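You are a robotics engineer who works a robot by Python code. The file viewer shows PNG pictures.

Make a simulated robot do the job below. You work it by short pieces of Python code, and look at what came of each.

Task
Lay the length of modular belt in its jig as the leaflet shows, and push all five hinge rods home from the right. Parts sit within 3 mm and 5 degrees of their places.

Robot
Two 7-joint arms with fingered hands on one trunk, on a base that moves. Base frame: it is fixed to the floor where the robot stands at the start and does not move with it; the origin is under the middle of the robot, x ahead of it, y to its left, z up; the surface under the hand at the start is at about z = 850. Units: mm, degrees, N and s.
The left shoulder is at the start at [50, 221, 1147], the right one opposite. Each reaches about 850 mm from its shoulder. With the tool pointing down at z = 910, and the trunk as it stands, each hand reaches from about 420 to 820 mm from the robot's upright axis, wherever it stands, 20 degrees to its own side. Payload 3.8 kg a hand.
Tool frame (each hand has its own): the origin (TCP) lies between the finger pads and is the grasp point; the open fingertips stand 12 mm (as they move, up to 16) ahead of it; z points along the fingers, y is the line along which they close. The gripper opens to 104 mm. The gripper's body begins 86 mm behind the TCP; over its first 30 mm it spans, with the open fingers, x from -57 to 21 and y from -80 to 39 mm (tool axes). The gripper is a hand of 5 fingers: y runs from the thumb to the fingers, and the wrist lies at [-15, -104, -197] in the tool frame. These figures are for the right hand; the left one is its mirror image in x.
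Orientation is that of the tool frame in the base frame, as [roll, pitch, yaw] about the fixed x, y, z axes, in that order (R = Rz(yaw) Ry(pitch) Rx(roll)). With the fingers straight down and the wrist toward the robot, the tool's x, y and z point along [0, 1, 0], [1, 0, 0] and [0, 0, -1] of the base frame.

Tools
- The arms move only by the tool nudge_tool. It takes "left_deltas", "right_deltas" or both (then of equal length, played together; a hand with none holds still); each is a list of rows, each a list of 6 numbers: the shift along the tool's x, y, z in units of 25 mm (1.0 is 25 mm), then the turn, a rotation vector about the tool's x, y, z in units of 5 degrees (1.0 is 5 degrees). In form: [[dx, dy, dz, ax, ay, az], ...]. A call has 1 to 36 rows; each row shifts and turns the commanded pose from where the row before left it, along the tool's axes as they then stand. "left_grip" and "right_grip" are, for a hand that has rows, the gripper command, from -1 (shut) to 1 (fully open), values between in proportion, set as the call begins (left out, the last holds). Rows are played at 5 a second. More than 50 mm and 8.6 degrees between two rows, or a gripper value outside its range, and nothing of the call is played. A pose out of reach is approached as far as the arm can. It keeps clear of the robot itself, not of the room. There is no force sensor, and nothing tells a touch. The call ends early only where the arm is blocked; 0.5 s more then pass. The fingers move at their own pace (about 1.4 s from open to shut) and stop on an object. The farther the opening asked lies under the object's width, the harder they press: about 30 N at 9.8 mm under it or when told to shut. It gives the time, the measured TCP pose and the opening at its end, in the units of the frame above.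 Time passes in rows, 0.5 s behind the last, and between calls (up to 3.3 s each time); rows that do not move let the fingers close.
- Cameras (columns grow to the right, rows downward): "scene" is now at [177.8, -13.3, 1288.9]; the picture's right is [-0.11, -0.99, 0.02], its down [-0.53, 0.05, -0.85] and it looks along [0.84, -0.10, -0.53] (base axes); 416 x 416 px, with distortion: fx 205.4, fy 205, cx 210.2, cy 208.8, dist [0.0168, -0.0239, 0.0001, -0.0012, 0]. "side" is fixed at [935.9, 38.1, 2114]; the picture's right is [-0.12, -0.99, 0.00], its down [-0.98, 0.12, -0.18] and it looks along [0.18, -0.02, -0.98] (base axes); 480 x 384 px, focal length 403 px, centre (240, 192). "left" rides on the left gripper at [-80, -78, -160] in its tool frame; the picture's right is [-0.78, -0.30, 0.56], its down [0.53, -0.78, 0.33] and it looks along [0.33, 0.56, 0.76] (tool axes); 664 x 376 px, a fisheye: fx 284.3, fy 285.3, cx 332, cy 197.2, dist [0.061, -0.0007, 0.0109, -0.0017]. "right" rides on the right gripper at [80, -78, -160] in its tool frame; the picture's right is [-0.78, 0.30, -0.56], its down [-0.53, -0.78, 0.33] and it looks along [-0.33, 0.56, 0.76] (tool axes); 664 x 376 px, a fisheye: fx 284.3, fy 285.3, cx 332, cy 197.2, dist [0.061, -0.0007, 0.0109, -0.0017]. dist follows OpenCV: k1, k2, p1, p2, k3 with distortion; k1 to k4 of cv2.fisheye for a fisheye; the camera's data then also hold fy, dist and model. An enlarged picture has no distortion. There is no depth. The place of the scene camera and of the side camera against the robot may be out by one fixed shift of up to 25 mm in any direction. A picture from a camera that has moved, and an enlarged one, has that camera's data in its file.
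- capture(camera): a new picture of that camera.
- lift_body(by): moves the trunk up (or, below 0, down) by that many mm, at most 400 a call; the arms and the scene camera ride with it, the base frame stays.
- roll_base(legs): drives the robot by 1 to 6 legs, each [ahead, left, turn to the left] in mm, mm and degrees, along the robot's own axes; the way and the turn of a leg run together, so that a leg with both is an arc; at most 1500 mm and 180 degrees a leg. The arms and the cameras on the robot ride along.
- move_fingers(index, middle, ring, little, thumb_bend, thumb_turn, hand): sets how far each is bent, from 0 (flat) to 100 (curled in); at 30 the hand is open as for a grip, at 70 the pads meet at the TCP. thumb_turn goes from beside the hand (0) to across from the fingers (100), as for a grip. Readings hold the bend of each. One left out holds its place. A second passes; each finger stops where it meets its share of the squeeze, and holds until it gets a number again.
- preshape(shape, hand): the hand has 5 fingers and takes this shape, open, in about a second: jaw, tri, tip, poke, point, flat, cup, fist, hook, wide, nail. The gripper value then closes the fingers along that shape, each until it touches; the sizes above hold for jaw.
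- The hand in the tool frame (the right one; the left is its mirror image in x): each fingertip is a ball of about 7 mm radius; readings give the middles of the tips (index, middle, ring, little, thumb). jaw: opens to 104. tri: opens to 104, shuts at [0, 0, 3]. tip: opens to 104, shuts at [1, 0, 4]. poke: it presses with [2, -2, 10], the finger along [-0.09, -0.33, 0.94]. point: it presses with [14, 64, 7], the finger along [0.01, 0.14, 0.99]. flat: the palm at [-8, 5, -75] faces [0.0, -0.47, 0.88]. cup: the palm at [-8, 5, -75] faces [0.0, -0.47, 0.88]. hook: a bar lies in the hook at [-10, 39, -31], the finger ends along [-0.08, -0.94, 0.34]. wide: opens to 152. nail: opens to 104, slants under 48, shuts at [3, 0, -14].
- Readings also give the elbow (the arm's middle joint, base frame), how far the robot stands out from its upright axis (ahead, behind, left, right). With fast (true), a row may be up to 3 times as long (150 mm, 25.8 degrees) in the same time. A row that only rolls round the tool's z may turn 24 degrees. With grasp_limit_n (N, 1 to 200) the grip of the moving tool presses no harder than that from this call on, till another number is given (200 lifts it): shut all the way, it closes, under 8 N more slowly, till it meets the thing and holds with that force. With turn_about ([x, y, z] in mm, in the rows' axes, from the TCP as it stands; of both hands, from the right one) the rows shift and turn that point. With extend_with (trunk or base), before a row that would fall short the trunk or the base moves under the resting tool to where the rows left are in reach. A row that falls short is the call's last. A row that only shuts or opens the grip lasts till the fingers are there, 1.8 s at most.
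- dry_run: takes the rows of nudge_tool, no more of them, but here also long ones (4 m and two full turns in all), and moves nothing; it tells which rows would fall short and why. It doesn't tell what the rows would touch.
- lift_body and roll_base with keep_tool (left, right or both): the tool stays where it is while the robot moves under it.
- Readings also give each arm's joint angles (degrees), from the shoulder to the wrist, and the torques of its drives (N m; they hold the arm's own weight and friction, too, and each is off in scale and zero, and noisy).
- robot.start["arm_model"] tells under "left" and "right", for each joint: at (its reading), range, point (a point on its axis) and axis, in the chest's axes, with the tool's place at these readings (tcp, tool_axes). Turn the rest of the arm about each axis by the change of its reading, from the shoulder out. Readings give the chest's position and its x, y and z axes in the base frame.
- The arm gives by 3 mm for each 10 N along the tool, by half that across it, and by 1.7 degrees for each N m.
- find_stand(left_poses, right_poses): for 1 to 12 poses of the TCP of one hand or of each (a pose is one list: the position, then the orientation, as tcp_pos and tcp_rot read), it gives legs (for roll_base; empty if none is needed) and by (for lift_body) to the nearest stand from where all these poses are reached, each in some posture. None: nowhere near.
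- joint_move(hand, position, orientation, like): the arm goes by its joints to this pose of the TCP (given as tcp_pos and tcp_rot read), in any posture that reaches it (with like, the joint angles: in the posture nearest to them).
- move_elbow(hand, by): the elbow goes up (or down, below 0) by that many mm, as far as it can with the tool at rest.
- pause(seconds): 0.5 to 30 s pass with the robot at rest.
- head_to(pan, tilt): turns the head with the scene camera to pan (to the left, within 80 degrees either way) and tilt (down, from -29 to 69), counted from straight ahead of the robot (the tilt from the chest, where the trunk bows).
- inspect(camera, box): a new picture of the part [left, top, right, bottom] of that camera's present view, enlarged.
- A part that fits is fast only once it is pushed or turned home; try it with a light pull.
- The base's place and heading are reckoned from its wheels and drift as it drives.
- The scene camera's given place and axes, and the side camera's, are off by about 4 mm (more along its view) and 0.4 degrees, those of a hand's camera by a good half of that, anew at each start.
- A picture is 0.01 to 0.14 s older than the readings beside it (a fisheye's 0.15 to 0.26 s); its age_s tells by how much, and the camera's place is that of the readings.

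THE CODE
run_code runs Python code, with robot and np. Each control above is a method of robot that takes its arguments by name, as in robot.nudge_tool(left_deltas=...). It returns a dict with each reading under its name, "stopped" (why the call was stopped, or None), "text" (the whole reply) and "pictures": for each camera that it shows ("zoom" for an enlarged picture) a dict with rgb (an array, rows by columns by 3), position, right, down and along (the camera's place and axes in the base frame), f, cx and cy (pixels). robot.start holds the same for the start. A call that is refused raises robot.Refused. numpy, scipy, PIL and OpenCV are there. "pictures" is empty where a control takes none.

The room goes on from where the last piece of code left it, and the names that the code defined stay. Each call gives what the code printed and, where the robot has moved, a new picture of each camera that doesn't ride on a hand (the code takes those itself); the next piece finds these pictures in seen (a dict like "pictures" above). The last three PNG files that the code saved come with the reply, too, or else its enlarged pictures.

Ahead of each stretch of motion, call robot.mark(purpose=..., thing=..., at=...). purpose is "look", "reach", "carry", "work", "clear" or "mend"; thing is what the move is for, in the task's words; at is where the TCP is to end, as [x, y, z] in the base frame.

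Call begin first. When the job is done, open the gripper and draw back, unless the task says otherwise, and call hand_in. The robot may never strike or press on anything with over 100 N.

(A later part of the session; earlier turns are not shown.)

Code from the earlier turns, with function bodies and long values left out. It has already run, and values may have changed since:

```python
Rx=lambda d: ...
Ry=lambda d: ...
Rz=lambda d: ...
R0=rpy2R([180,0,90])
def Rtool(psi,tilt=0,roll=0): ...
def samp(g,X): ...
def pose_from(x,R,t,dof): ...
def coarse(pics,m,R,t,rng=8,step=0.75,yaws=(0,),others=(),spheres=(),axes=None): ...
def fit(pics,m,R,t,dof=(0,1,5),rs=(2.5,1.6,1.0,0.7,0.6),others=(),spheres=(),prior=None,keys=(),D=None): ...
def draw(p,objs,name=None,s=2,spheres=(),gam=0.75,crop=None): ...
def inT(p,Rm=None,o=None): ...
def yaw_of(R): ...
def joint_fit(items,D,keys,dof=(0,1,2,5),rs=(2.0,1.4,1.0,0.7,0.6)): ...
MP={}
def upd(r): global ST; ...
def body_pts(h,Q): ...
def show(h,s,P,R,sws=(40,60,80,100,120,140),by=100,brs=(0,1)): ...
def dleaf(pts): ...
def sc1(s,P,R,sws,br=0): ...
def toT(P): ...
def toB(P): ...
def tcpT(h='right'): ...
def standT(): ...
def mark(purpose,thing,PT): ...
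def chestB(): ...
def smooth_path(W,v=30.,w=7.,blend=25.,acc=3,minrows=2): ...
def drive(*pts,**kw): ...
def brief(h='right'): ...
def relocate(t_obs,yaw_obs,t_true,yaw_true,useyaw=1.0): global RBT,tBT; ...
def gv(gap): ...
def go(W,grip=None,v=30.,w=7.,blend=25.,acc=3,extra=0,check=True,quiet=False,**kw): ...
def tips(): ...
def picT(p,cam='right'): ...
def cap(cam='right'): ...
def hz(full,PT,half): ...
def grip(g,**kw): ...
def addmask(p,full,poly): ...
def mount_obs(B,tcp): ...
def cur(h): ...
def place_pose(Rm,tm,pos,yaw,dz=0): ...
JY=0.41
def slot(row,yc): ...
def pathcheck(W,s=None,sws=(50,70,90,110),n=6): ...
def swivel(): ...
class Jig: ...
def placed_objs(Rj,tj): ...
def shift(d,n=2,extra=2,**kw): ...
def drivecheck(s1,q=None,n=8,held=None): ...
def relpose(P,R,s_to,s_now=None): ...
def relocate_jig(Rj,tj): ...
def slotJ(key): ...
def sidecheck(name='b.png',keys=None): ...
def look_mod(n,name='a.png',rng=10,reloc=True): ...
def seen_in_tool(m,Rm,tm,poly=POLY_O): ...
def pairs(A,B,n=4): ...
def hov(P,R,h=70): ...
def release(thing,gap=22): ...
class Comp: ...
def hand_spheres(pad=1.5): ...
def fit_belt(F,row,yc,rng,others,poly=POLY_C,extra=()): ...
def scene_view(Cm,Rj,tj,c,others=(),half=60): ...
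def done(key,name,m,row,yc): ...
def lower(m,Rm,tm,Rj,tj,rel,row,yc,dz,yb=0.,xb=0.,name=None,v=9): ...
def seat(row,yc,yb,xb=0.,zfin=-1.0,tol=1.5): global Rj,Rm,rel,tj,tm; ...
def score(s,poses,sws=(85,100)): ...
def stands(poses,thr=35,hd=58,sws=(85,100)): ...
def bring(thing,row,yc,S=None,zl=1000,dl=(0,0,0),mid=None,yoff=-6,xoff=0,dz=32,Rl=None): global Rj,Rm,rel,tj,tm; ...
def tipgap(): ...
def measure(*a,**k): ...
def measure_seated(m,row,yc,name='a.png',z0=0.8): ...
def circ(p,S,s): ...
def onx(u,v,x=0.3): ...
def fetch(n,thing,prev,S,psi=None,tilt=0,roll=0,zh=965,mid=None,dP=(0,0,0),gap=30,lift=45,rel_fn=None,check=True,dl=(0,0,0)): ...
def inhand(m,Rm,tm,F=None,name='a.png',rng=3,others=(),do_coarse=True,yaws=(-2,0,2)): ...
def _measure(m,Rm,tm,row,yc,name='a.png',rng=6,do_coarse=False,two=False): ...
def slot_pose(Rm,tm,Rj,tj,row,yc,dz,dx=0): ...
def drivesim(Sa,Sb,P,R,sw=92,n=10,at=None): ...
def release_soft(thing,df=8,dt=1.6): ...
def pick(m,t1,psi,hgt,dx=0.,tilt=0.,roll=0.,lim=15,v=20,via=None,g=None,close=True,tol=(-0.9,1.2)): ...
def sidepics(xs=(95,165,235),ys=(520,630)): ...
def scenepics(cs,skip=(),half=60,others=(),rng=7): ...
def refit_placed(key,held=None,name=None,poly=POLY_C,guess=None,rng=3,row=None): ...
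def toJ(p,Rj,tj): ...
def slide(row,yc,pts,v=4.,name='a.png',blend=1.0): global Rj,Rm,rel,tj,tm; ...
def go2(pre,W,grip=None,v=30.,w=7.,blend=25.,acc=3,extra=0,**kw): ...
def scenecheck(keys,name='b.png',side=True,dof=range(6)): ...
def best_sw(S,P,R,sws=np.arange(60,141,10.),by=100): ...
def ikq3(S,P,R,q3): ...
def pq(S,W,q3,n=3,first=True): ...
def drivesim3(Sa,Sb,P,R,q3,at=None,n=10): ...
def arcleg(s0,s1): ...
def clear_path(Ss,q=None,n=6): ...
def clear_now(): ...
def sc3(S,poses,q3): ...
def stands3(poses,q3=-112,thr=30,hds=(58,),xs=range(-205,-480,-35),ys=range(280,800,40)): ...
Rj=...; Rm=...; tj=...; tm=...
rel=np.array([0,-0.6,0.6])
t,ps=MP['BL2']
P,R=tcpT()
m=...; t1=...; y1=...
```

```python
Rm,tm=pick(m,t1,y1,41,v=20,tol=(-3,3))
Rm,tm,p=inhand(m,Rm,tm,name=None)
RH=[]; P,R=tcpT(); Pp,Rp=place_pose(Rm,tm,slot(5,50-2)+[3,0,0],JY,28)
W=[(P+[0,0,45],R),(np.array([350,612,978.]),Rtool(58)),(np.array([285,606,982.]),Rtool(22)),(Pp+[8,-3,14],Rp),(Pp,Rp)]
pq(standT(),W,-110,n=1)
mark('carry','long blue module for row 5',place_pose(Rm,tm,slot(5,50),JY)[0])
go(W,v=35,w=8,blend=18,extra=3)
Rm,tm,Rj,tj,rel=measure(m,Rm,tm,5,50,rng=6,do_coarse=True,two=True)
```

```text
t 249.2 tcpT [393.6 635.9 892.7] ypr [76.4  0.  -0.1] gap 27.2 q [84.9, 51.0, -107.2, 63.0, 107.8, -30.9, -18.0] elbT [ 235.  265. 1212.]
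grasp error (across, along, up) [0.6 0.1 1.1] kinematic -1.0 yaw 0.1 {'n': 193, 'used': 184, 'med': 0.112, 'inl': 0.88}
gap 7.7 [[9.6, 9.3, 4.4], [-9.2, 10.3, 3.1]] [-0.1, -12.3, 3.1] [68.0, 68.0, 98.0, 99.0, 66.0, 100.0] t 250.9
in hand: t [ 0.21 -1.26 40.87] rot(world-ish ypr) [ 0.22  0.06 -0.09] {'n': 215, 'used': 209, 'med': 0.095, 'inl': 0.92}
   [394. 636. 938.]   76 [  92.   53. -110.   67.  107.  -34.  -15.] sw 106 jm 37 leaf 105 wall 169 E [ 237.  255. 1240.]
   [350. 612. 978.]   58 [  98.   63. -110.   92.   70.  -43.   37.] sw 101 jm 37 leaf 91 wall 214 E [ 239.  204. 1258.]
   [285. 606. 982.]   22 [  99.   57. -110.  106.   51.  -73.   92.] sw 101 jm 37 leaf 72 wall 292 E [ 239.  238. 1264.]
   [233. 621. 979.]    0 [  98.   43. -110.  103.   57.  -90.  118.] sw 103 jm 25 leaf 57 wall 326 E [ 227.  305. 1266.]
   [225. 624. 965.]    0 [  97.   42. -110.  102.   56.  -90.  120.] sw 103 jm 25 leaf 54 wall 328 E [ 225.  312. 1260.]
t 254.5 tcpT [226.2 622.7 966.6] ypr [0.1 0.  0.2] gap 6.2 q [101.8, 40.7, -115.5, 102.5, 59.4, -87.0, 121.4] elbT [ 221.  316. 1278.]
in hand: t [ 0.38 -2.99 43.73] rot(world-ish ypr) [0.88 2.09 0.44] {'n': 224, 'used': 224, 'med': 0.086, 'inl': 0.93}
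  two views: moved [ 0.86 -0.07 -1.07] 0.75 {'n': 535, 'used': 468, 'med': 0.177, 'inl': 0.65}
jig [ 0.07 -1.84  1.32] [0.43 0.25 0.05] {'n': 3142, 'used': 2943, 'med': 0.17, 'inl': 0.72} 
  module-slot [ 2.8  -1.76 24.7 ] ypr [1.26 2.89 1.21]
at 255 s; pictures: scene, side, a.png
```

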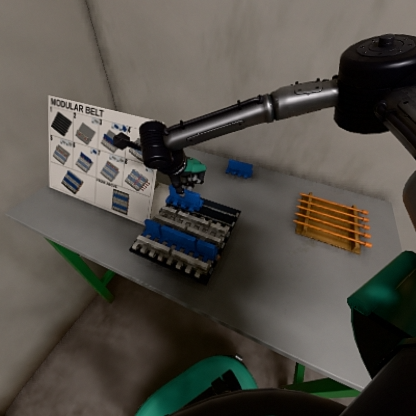

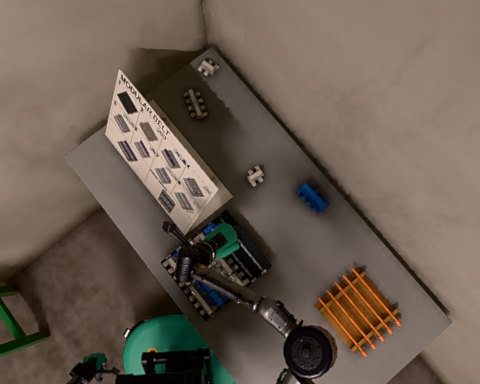

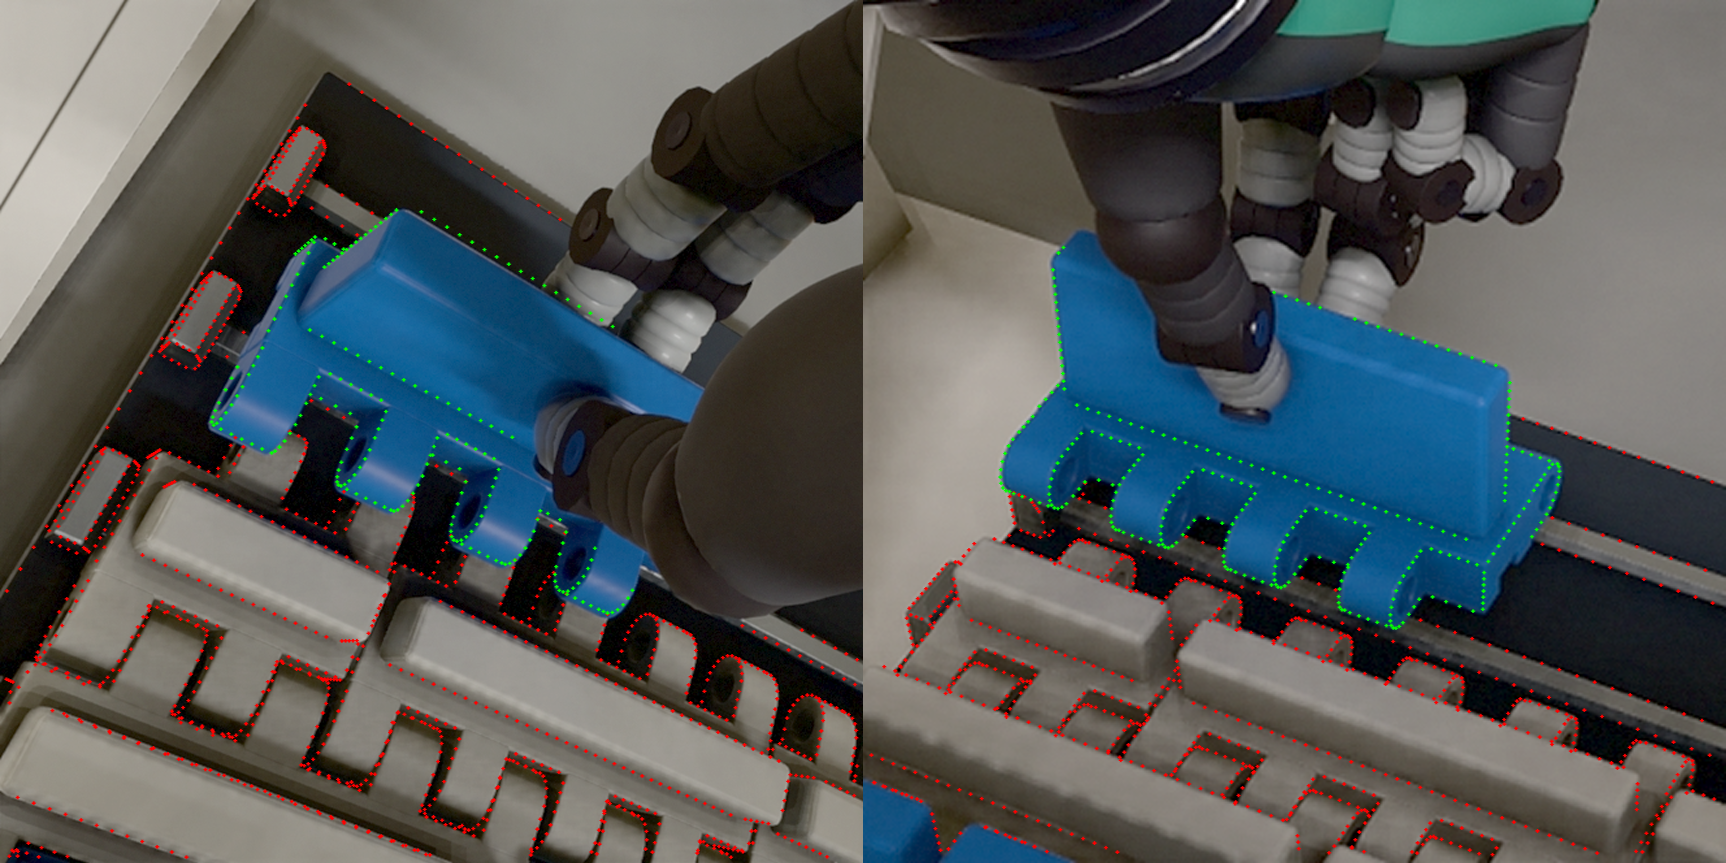

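```python
RH=[R0.T@Rz(0.88)@Ry(2.09)@Rx(0.3)]*2
Rm,tm,Rj,tj,rel=lower(m,Rm,tm,Rj,tj,rel,5,50,16,yb=0.4,xb=0.1,name='a.png')
```

```text
t 255.8 tcpT [221.3 627.6 958.1] ypr [-0.7 -2.2 -0.7] gap 6.2 q [100.6, 37.8, -116.1, 101.1, 58.3, -89.1, 123.7] elbT [ 217.  332. 1272.]
in hand: t [ 0.35 -3.1  43.66] rot(world-ish ypr) [0.82 2.12 0.46] {'n': 223, 'used': 223, 'med': 0.112, 'inl': 0.92}
  two views: moved [-0.59  0.59  1.24] 0.74 {'n': 541, 'used': 513, 'med': 0.128, 'inl': 0.8}
jig [-1.27  1.66  1.15] [0.41 0.3  0.01] {'n': 3011, 'used': 2820, 'med': 0.144, 'inl': 0.79} 
  module-slot [-0.64 -0.4  18.71] ypr [-0.03 -0.53  0.16]
at 256 s; pictures: scene, side, a.png
```

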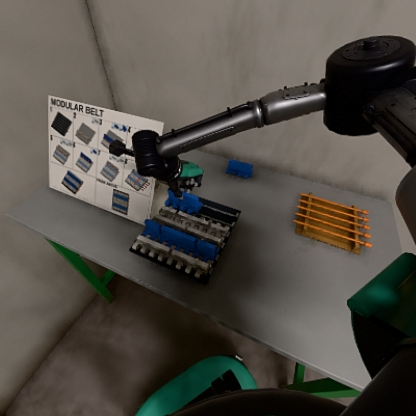

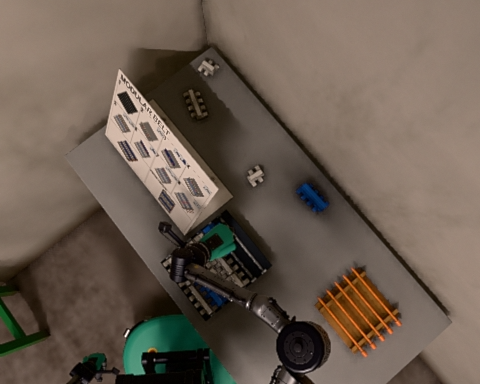

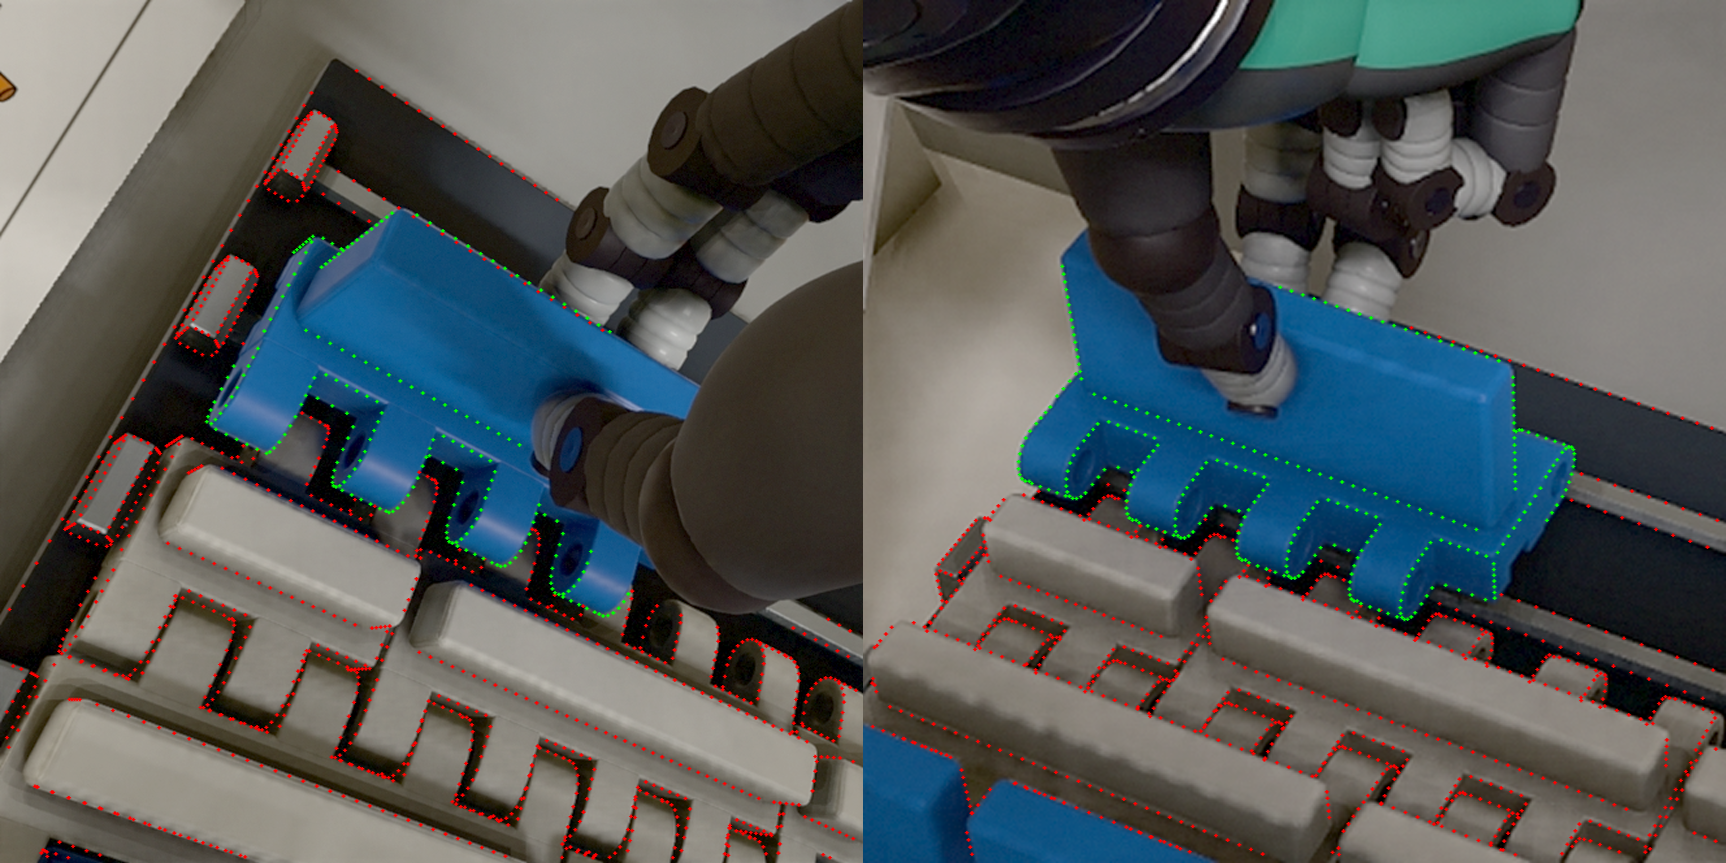

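```python
RH=RH[-1:]
slide(5,50,[(0.1,0.3,16),(0.1,0.35,-0.8)],v=5,blend=0.5)
```

```text
t 257.7 tcpT [223.6 629.5 940.9] ypr [-0.6 -1.8 -0.4] gap 6.0 q [99.4, 37.1, -117.5, 99.7, 57.7, -86.7, 124.7] elbT [ 218.  333. 1268.]
in hand: t [ 0.09 -2.16 42.84] rot(world-ish ypr) [0.86 0.24 0.24] {'n': 175, 'used': 166, 'med': 0.092, 'inl': 0.89}
  two views: moved [-0.62 -0.01 -0.82] 0.75 {'n': 353, 'used': 339, 'med': 0.098, 'inl': 0.83}
jig [0.69 1.49 0.75] [0.42 0.13 0.02] {'n': 3155, 'used': 2965, 'med': 0.157, 'inl': 0.73} 
  module-slot [0.39 1.04 0.52] ypr [-0.24 -0.29  0.01]
at 258 s; pictures: scene, side, a.png
```

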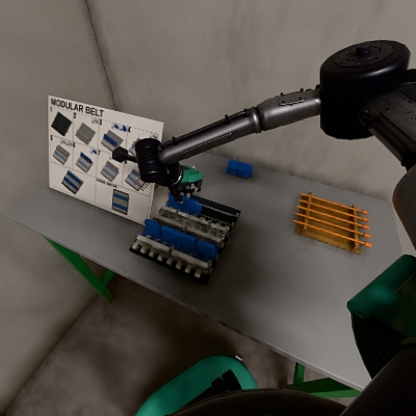

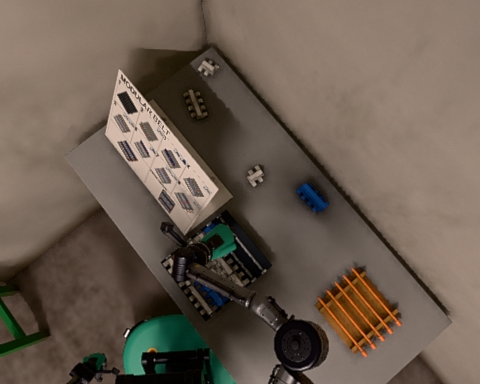

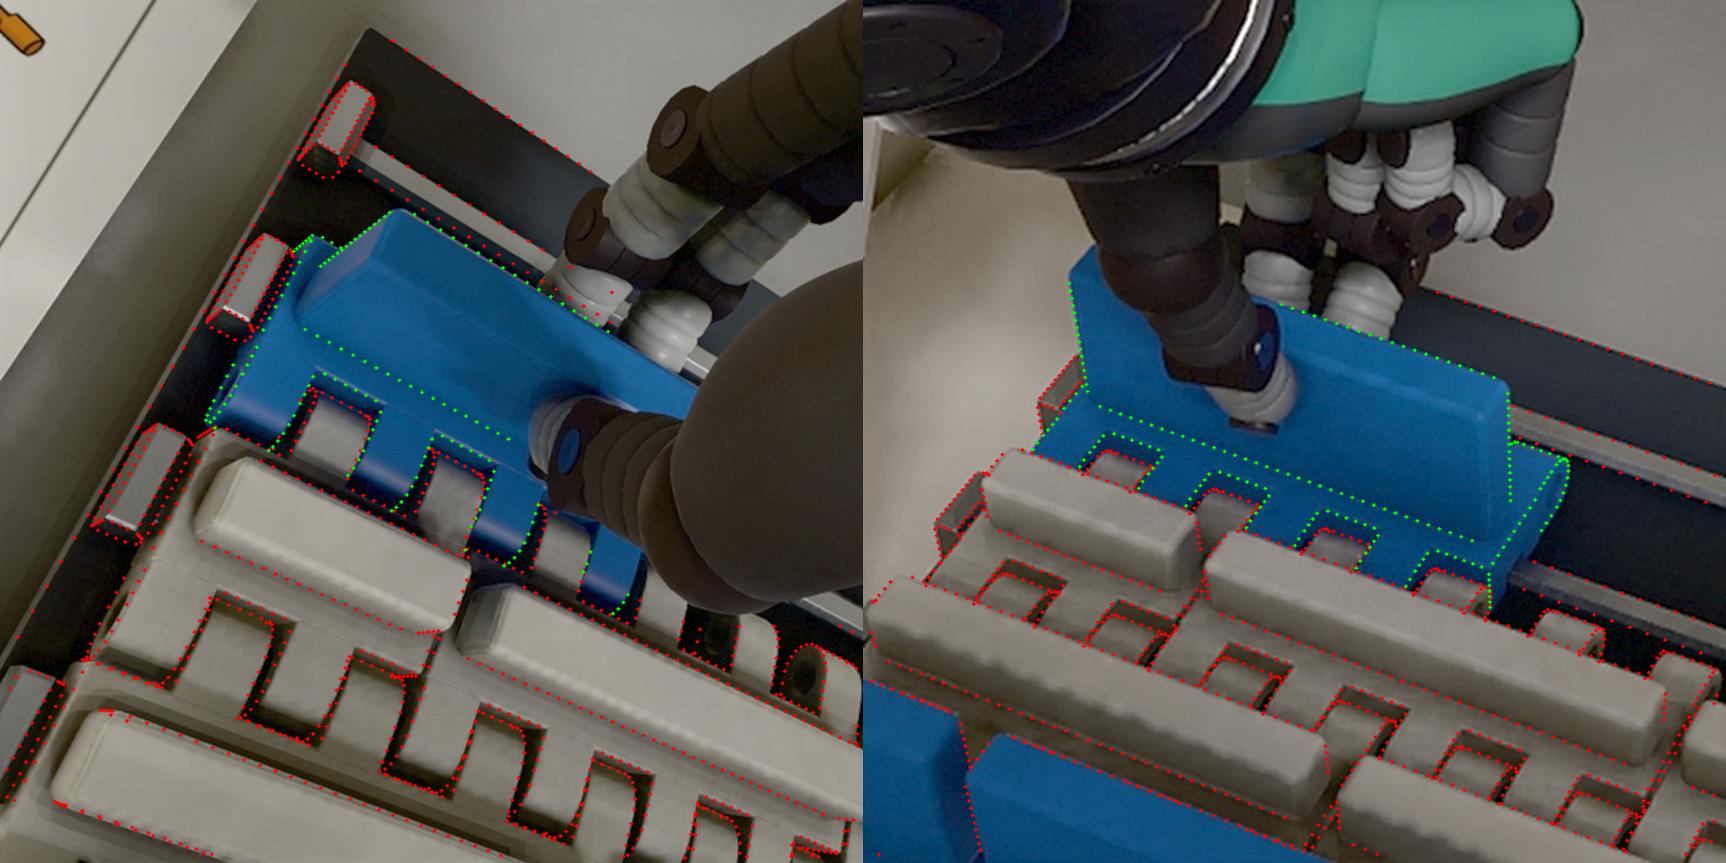

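```python
done('r5L','BL2',m,5,50)
t,ps=MP['BL3']; P,R=tcpT(); mid=[(np.array([290,562,985.]),Rtool(1))]
pq(standT(),[(P,R),(P+[0,0,38],R)]+mid+[(np.array([t[0],t[1],958.]),Rtool(ps)),(np.array([t[0],t[1],894.]),Rtool(ps))],-115,n=2)
m,t1,y1,info=fetch('BL3','long blue module for row 5','long blue module',None,zh=958,lift=40,mid=mid,dP=(-3,0,0),gap=30)
```

```text
[223. 628. 941.]   -1 [  97.   38. -115.   99.   56.  -88.  124.] sw 107 jm 27 leaf 50 wall 335 E [ 218.  330. 1259.]
   [223. 628. 960.]   -1 [ 100.   38. -115.  101.   58.  -89.  123.] sw 108 jm 26 leaf 50 wall 335 E [ 218.  327. 1273.]
   [223. 628. 979.]   -1 [ 103.   39. -115.  102.   60.  -90.  122.] sw 108 jm 25 leaf 51 wall 334 E [ 219.  324. 1282.]
   [256. 595. 982.]    0 [ 103.   48. -115.  106.   57.  -88.  117.] sw 106 jm 27 leaf 83 wall 321 E [ 232.  279. 1281.]
   [290. 562. 985.]    1 [ 105.   57. -116.  109.   55.  -85.  111.] sw 104 jm 30 leaf 81 wall 297 E [ 239.  235. 1278.]
   [408. 556. 972.]    2 [ 101.   58. -115.   88.   56.  -71.   95.] sw 105 jm 32 leaf 53 wall 179 E [ 240.  230. 1266.]
   [525. 550. 958.]    3 [  95.   49. -115.   55.   67.  -56.   73.] sw 110 jm 32 leaf 139 wall 62 E [ 234.  276. 1249.]
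   [525. 550. 926.]    3 [  91.   47. -115.   52.   67.  -52.   75.] sw 112 jm 32 leaf 140 wall 62 E [ 232.  285. 1234.]
   [525. 550. 894.]    3 [  87.   44. -115.   48.   68.  -49.   75.] sw 114 jm 32 leaf 147 wall 62 E [ 227.  296. 1217.]
gap 21.4 [[8.9, 17.7, 3.6], [-9.4, 17.5, 5.0]] [0.2, -19.1, 2.7] [61.0, 61.0, 96.0, 97.0, 62.0, 100.0] t 259.2
t 262.8 tcpT [524.3 551.2 959.1] ypr [2.4 0.2 0. ] gap 28.3 q [95.8, 48.3, -116.9, 55.4, 68.9, -55.2, 73.9] elbT [ 233.  276. 1255.]
r1L dx -0.47 dy -0.10 yaw -0.16 0.69
r1R dx -0.39 dy -0.59 yaw 0.07 0.71
r2L dx -0.35 dy 0.58 yaw 0.25 0.61
r2M dx -0.45 dy -0.13 yaw 0.23 0.65
r2R dx -0.39 dy 0.30 yaw 0.08 0.6
r3R dx -0.20 dy 0.28 yaw -0.19 0.66
r3L dx 0.24 dy 1.13 yaw -0.20 0.55
r4L dx -0.18 dy 0.32 yaw -0.26 0.79
r4M dx -0.39 dy -0.04 yaw -0.07 0.72
r4R dx 0.14 dy -0.74 yaw -0.65 0.73
r5L dx 0.05 dy 1.31 yaw -0.31 0.68
BL3 offset [-0.09  0.96 -0.09] yaw -0.01 {'n': 341, 'used': 340, 'med': 0.12, 'inl': 0.92}
at 263 s; pictures: scene, side, b.png, a.png
```

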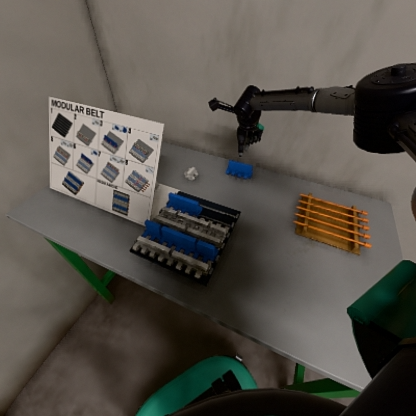

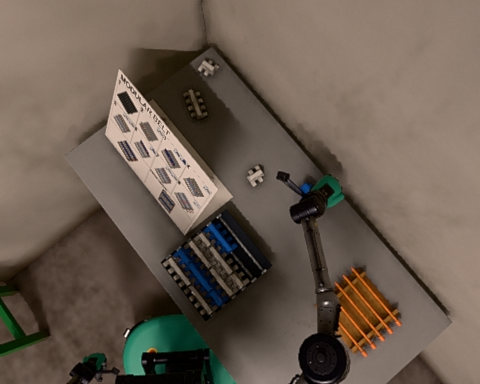

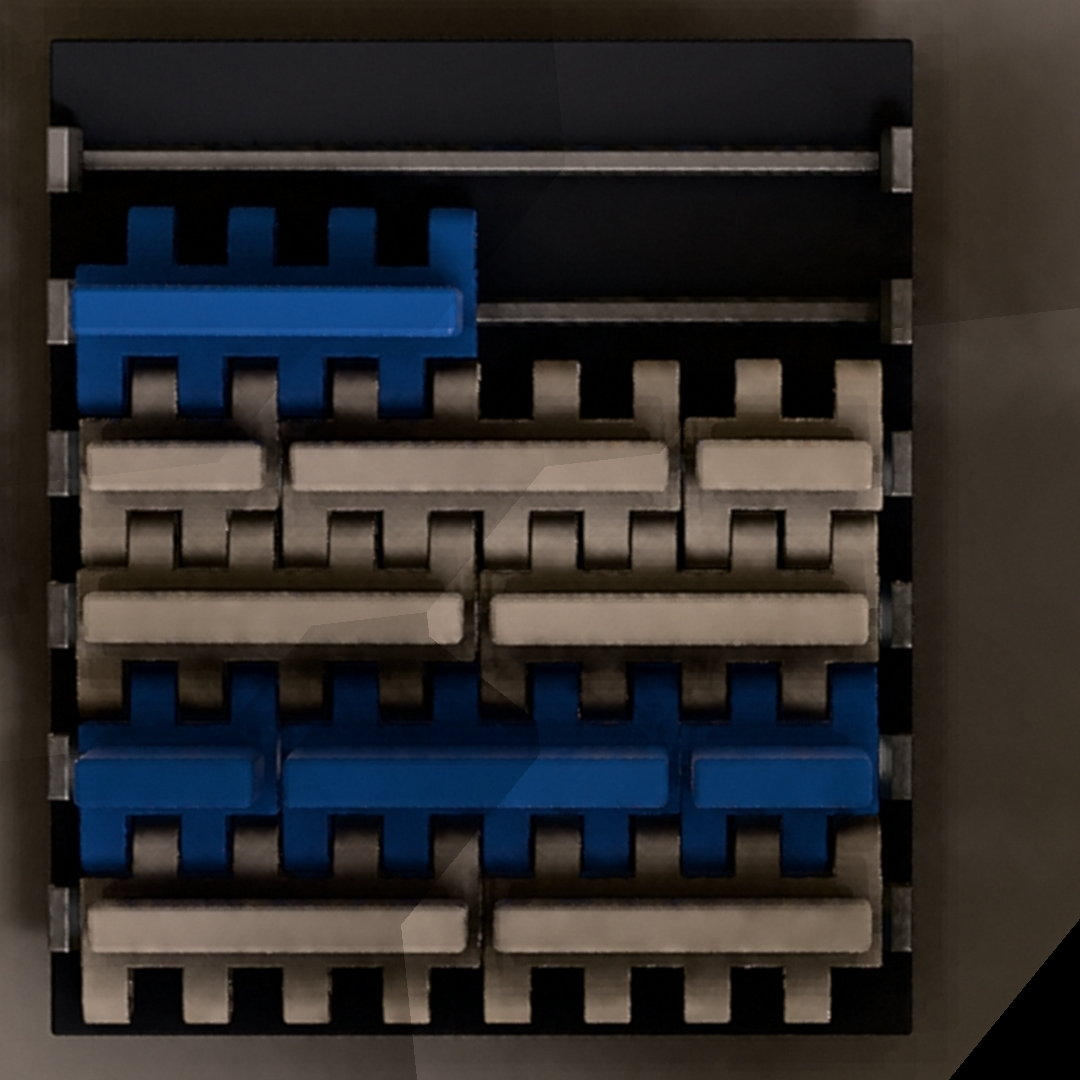

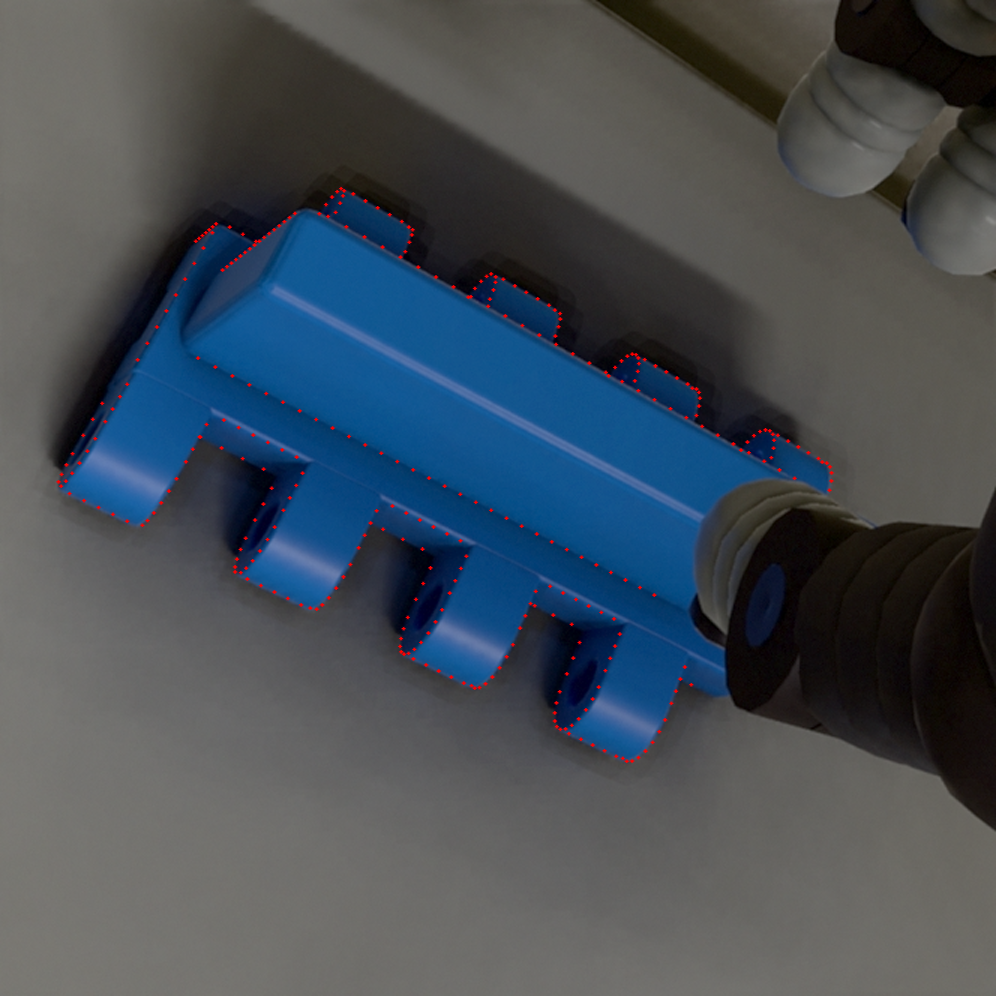

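```python
Rm,tm=pick(m,t1,y1,41,v=20,tol=(-3,3))
Rm,tm,p=inhand(m,Rm,tm,name=None)
Rm=Rm@Ry(1.5); tm=tm+[0,-1.2,1.5]
RH=[]; P,R=tcpT(); Pp,Rp=place_pose(Rm,tm,slot(5,-50-2.5)+[2,0,0],JY,25)
W=[(P+[0,0,45],R),(np.array([470,535,975.]),Rtool(2)),(Pp+[35,-3,16],Rp),(Pp,Rp)]
mark('carry','long blue module for row 5',place_pose(Rm,tm,slot(5,-50),JY)[0])
go(W,v=35,w=8,blend=18,extra=4)
Rm,tm,Rj,tj,rel=measure(m,Rm,tm,5,-50,rng=6,do_coarse=True,two=True)
```

```text
t 264.6 tcpT [524.3 548.4 893.4] ypr [ 2.8 -0.3  0.1] gap 28.3 q [86.8, 44.1, -115.7, 47.9, 67.6, -48.4, 75.8] elbT [ 229.  294. 1219.]
grasp error (across, along, up) [-0.5  0.9  0.1] kinematic -0.3 yaw 0.0 {'n': 187, 'used': 187, 'med': 0.112, 'inl': 0.95}
gap 5.8 [[8.5, 8.8, 3.6], [-9.0, 10.3, 3.6]] [0.0, -13.0, 2.5] [67.0, 68.0, 96.0, 97.0, 67.0, 100.0] t 265.9
in hand: t [-0.59 -2.34 41.27] rot(world-ish ypr) [ 0.49 -0.24 -0.15] {'n': 231, 'used': 230, 'med': 0.084, 'inl': 0.91}
t 269.4 tcpT [226.1 527.3 963.6] ypr [-0.2 -1.2  0. ] gap 6.5 q [106.1, 57.1, -121.2, 122.1, 52.8, -90.1, 125.0] elbT [ 240.  232. 1277.]
in hand: t [-1.04 -1.91 40.96] rot(world-ish ypr) [ 2.62  1.7  -0.11] {'n': 213, 'used': 213, 'med': 0.141, 'inl': 0.85}
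  two views: moved [ 0.26 -0.26 -0.56] 0.73 {'n': 509, 'used': 474, 'med': 0.152, 'inl': 0.78}
jig [ 0.1  -1.9  -0.13] [0.47 0.16 0.14] {'n': 3618, 'used': 3360, 'med': 0.191, 'inl': 0.7} 
  module-slot [ 3.3   1.23 26.44] ypr [ 1.99  0.6  -0.39]
at 269 s; pictures: scene, side, a.png
```

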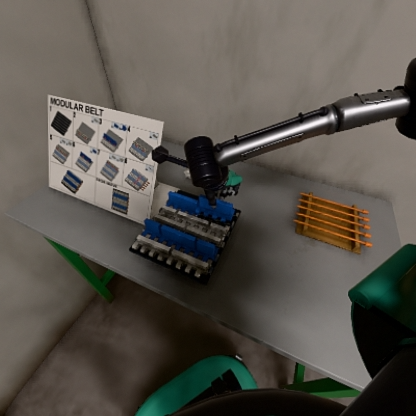

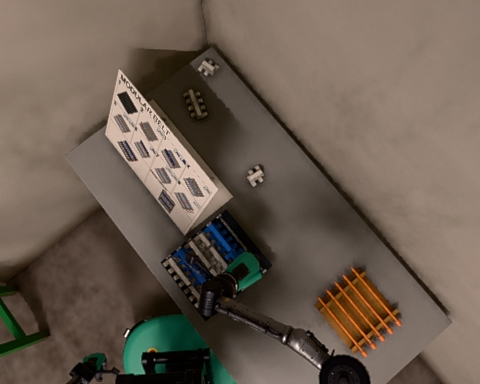

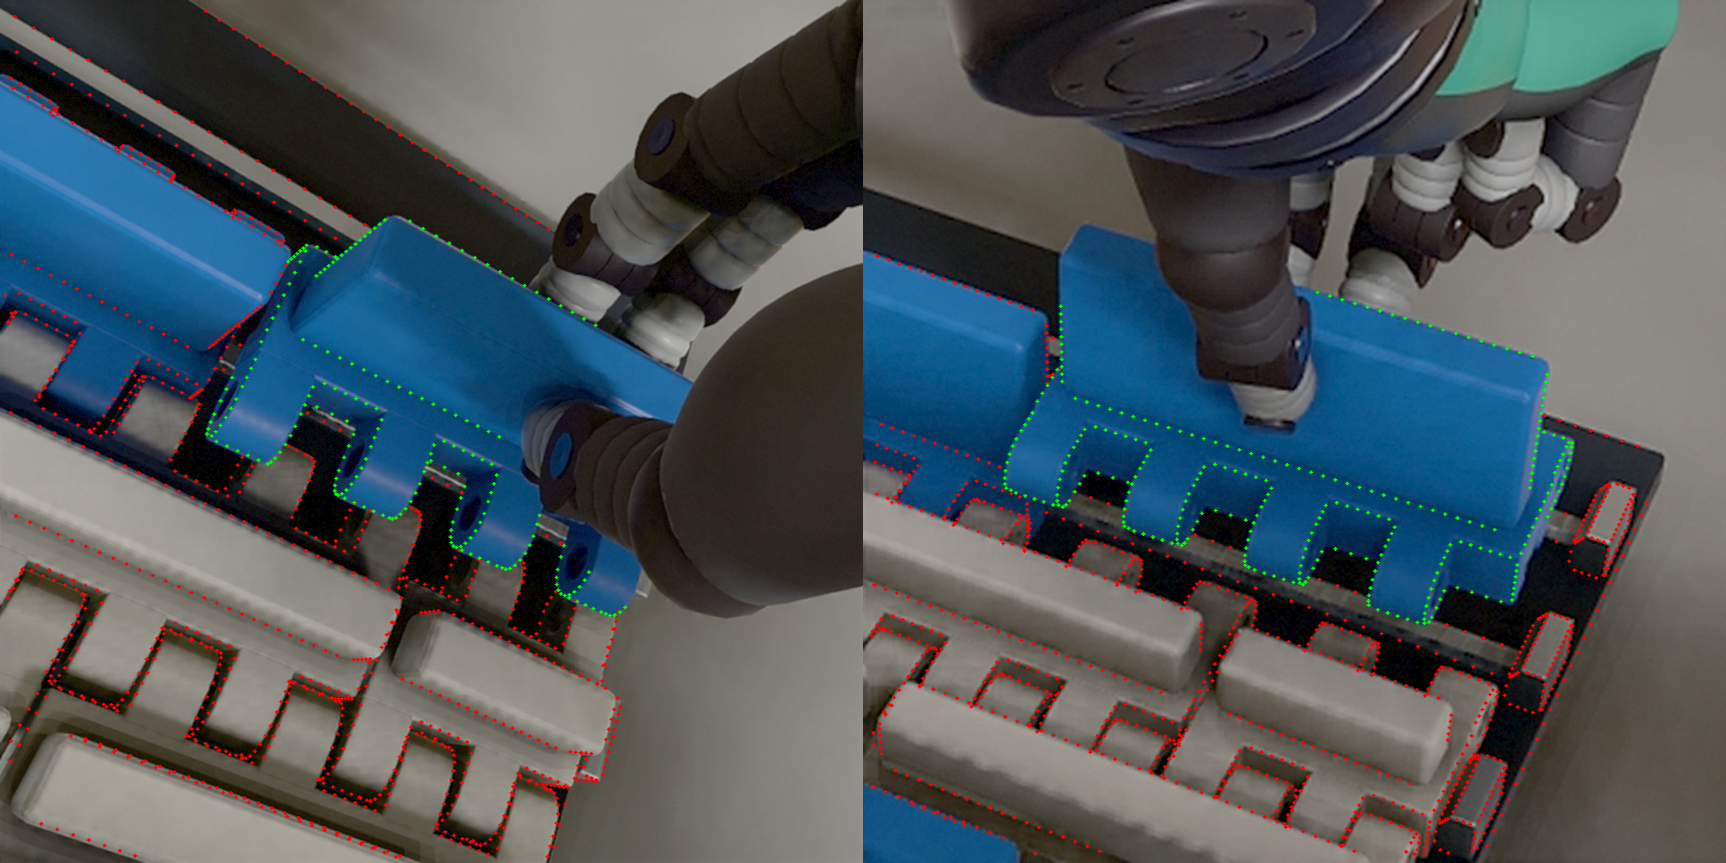

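```python
Rm,tm,Rj,tj,rel=lower(m,Rm,tm,Rj,tj,rel,5,-50,16.5,yb=-0.3,xb=0.1,name='b.png')
if abs(rel[1]+0.3)<1.5 and abs(rel[0])<2:
    slide(5,-50,[(0.1,-0.3,rel[2]-1.5),(0.1,-0.25,-0.6)],v=5,blend=0.5)
```

```text
t 270.7 tcpT [221.6 526.9 954.3] ypr [-2.3 -1.8  0.4] gap 6.5 q [104.4, 55.9, -121.4, 121.9, 51.8, -91.1, 128.7] elbT [ 239.  237. 1274.]
in hand: t [-0.99 -2.1  40.71] rot(world-ish ypr) [ 2.48  2.08 -0.08] {'n': 212, 'used': 212, 'med': 0.139, 'inl': 0.88}
  two views: moved [ 0.25 -0.24 -0.98] 0.73 {'n': 503, 'used': 473, 'med': 0.144, 'inl': 0.81}
jig [-0.78 -0.38  0.4 ] [0.45 0.18 0.13] {'n': 3452, 'used': 3185, 'med': 0.178, 'inl': 0.71} 
  module-slot [-0.09 -0.32 16.46] ypr [-0.08  0.48  0.15]
t 272.4 tcpT [224.  527.5 938.2] ypr [-2.2 -1.9  0.4] gap 6.6 q [102.2, 54.9, -121.9, 120.7, 50.2, -90.0, 130.0] elbT [ 239.  246. 1265.]
in hand: t [-1.97 -2.01 41.59] rot(world-ish ypr) [ 1.41  2.19 -1.26] {'n': 166, 'used': 142, 'med': 0.144, 'inl': 0.7}
  two views: moved [0.74 0.43 0.23] 0.72 {'n': 293, 'used': 273, 'med': 0.126, 'inl': 0.81}
jig [ 2.01 -0.83  0.39] [0.46 0.09 0.08] {'n': 3434, 'used': 3191, 'med': 0.185, 'inl': 0.71} 
  module-slot [0.21 0.36 0.54] ypr [-0.21 -0.48 -0.48]
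at 272 s; pictures: scene, side, b.png, a.png
```

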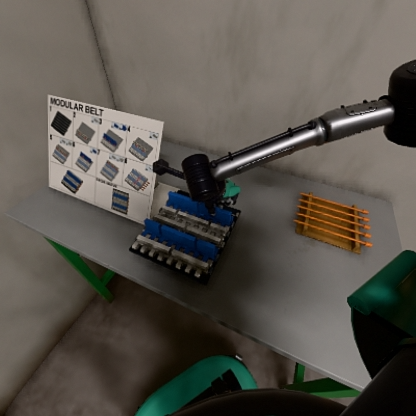

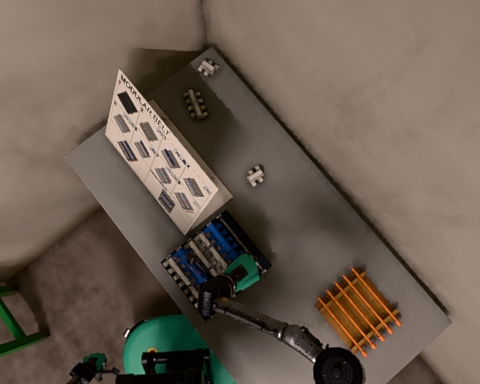

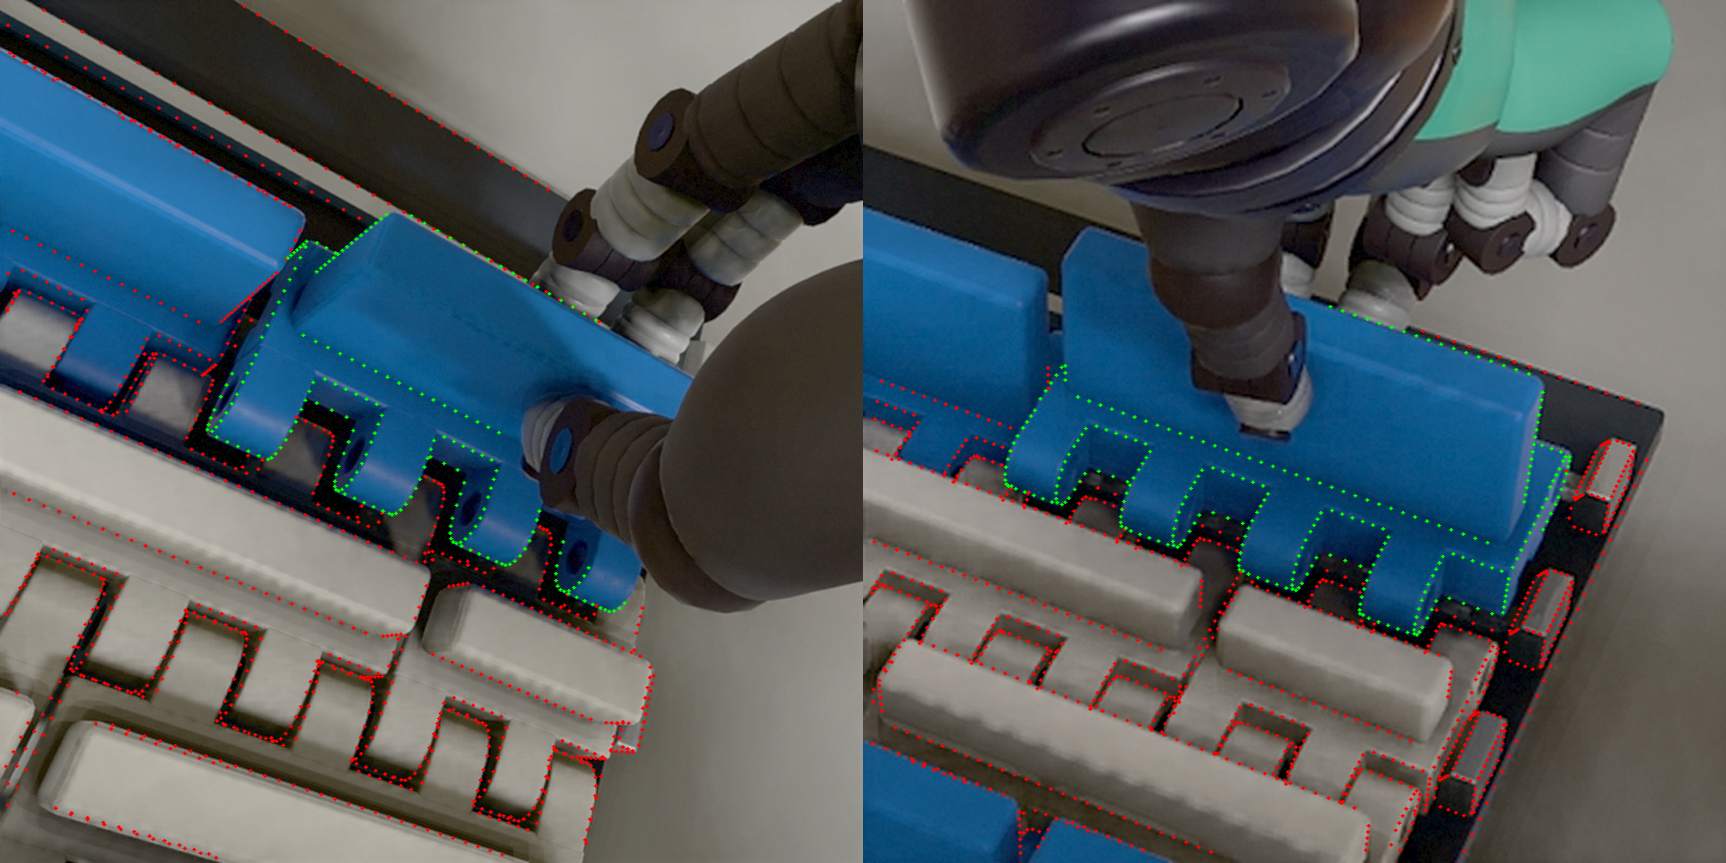

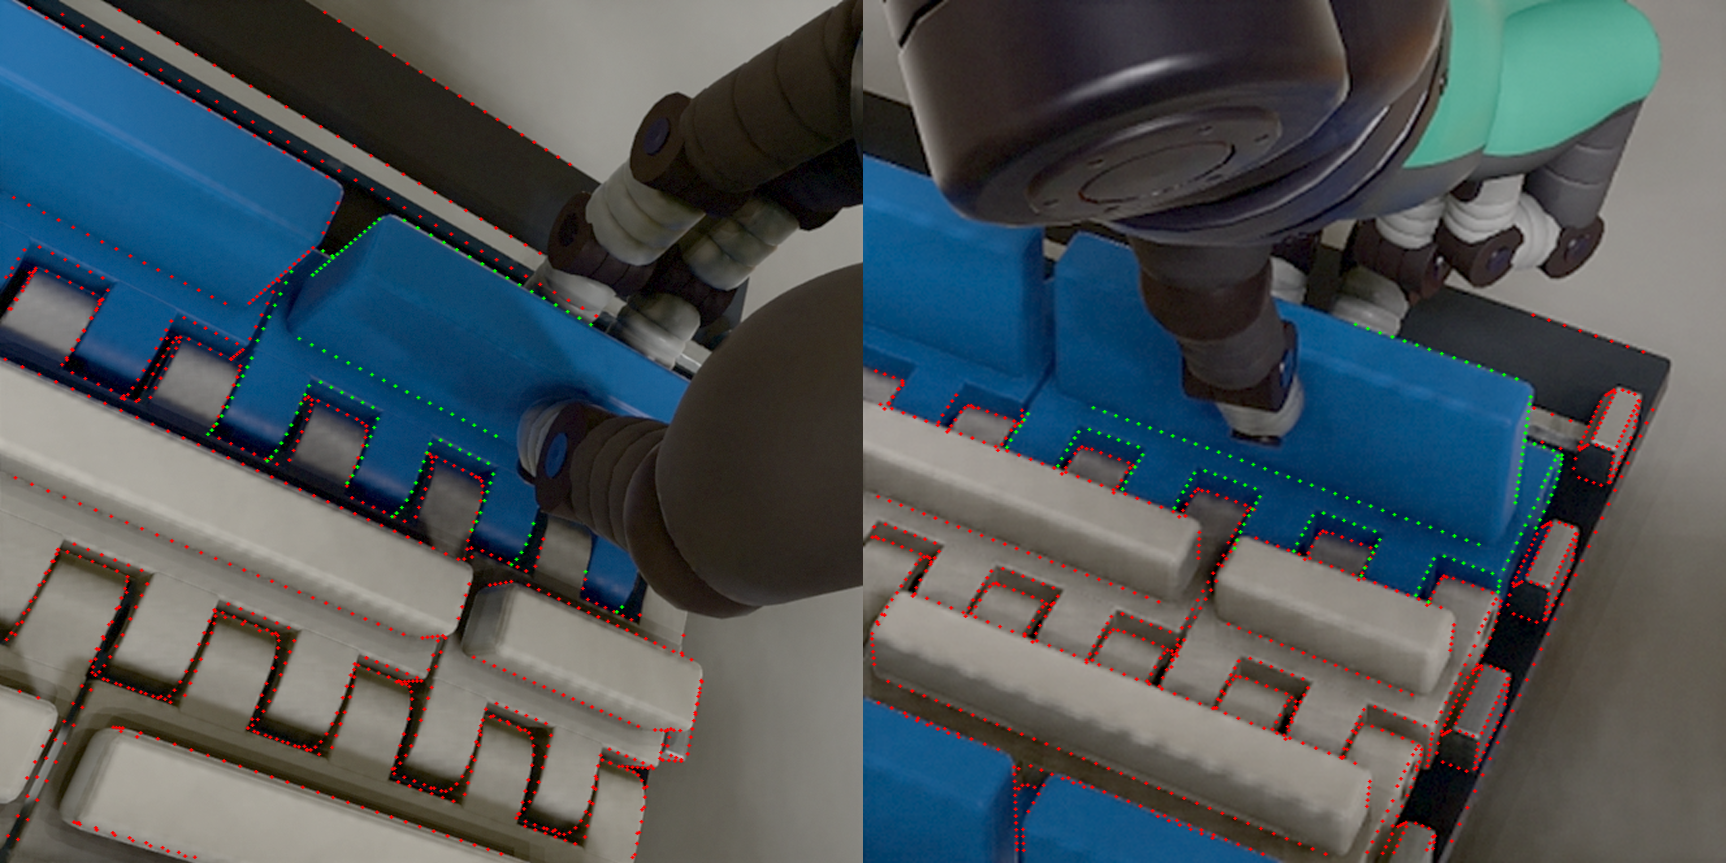

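```python
done('r5R','BL3',m,5,-50); hd=standT()[2]; print(standT())
tw,pw=MP['WS1']
sets={'WS1':hov([tw[0],tw[1],879],Rtool(pw),80),'r6L':hov(slot(6,75)+[0,0,27],Rtool(0,4),45),'r6M':hov(slot(6,0)+[0,0,27],Rtool(0,4),45),'r6R':hov(slot(6,-75)+[0,0,27],Rtool(0,4),45)}
for x in (-205,-240,-275,-320):
    for y in (325,380,420,460,500): print((x,y),{k:round(sc3((x,y,hd),v,-118)) for k,v in sets.items()})
```

```text
(np.float64(-250.61205510528723), np.float64(326.65218314609865), np.float64(54.729704342323124))
(-205, 325) {'WS1': 6, 'r6L': 32, 'r6M': 66, 'r6R': 43}
(-205, 380) {'WS1': 44, 'r6L': 32, 'r6M': 52, 'r6R': 20}
(-205, 420) {'WS1': 57, 'r6L': 32, 'r6M': 34, 'r6R': 0}
(-205, 460) {'WS1': 57, 'r6L': 32, 'r6M': 18, 'r6R': -99}
(-205, 500) {'WS1': 57, 'r6L': 32, 'r6M': -99, 'r6R': -99}
(-240, 325) {'WS1': -99, 'r6L': 32, 'r6M': 66, 'r6R': 54}
(-240, 380) {'WS1': 17, 'r6L': 32, 'r6M': 63, 'r6R': 32}
(-240, 420) {'WS1': 39, 'r6L': 32, 'r6M': 46, 'r6R': -99}
(-240, 460) {'WS1': 54, 'r6L': 32, 'r6M': 30, 'r6R': -99}
(-240, 500) {'WS1': 57, 'r6L': 32, 'r6M': -99, 'r6R': -99}
(-275, 325) {'WS1': -99, 'r6L': 32, 'r6M': 66, 'r6R': 67}
(-275, 380) {'WS1': -99, 'r6L': 32, 'r6M': 66, 'r6R': 35}
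(-275, 420) {'WS1': 3, 'r6L': 32, 'r6M': 59, 'r6R': -99}
(-275, 460) {'WS1': 29, 'r6L': 32, 'r6M': 30, 'r6R': -99}
(-275, 500) {'WS1': 44, 'r6L': 32, 'r6M': -99, 'r6R': -99}
(-320, 325) {'WS1': -99, 'r6L': 32, 'r6M': 66, 'r6R': 86}
(-320, 380) {'WS1': -99, 'r6L': 32, 'r6M': 66, 'r6R': 35}
(-320, 420) {'WS1': -99, 'r6L': 32, 'r6M': 66, 'r6R': -99}
(-320, 460) {'WS1': -99, 'r6L': 32, 'r6M': 29, 'r6R': -99}
(-320, 500) {'WS1': -99, 'r6L': 32, 'r6M': -99, 'r6R': -99}
at 272 s; pictures: none, as the robot has not moved
```

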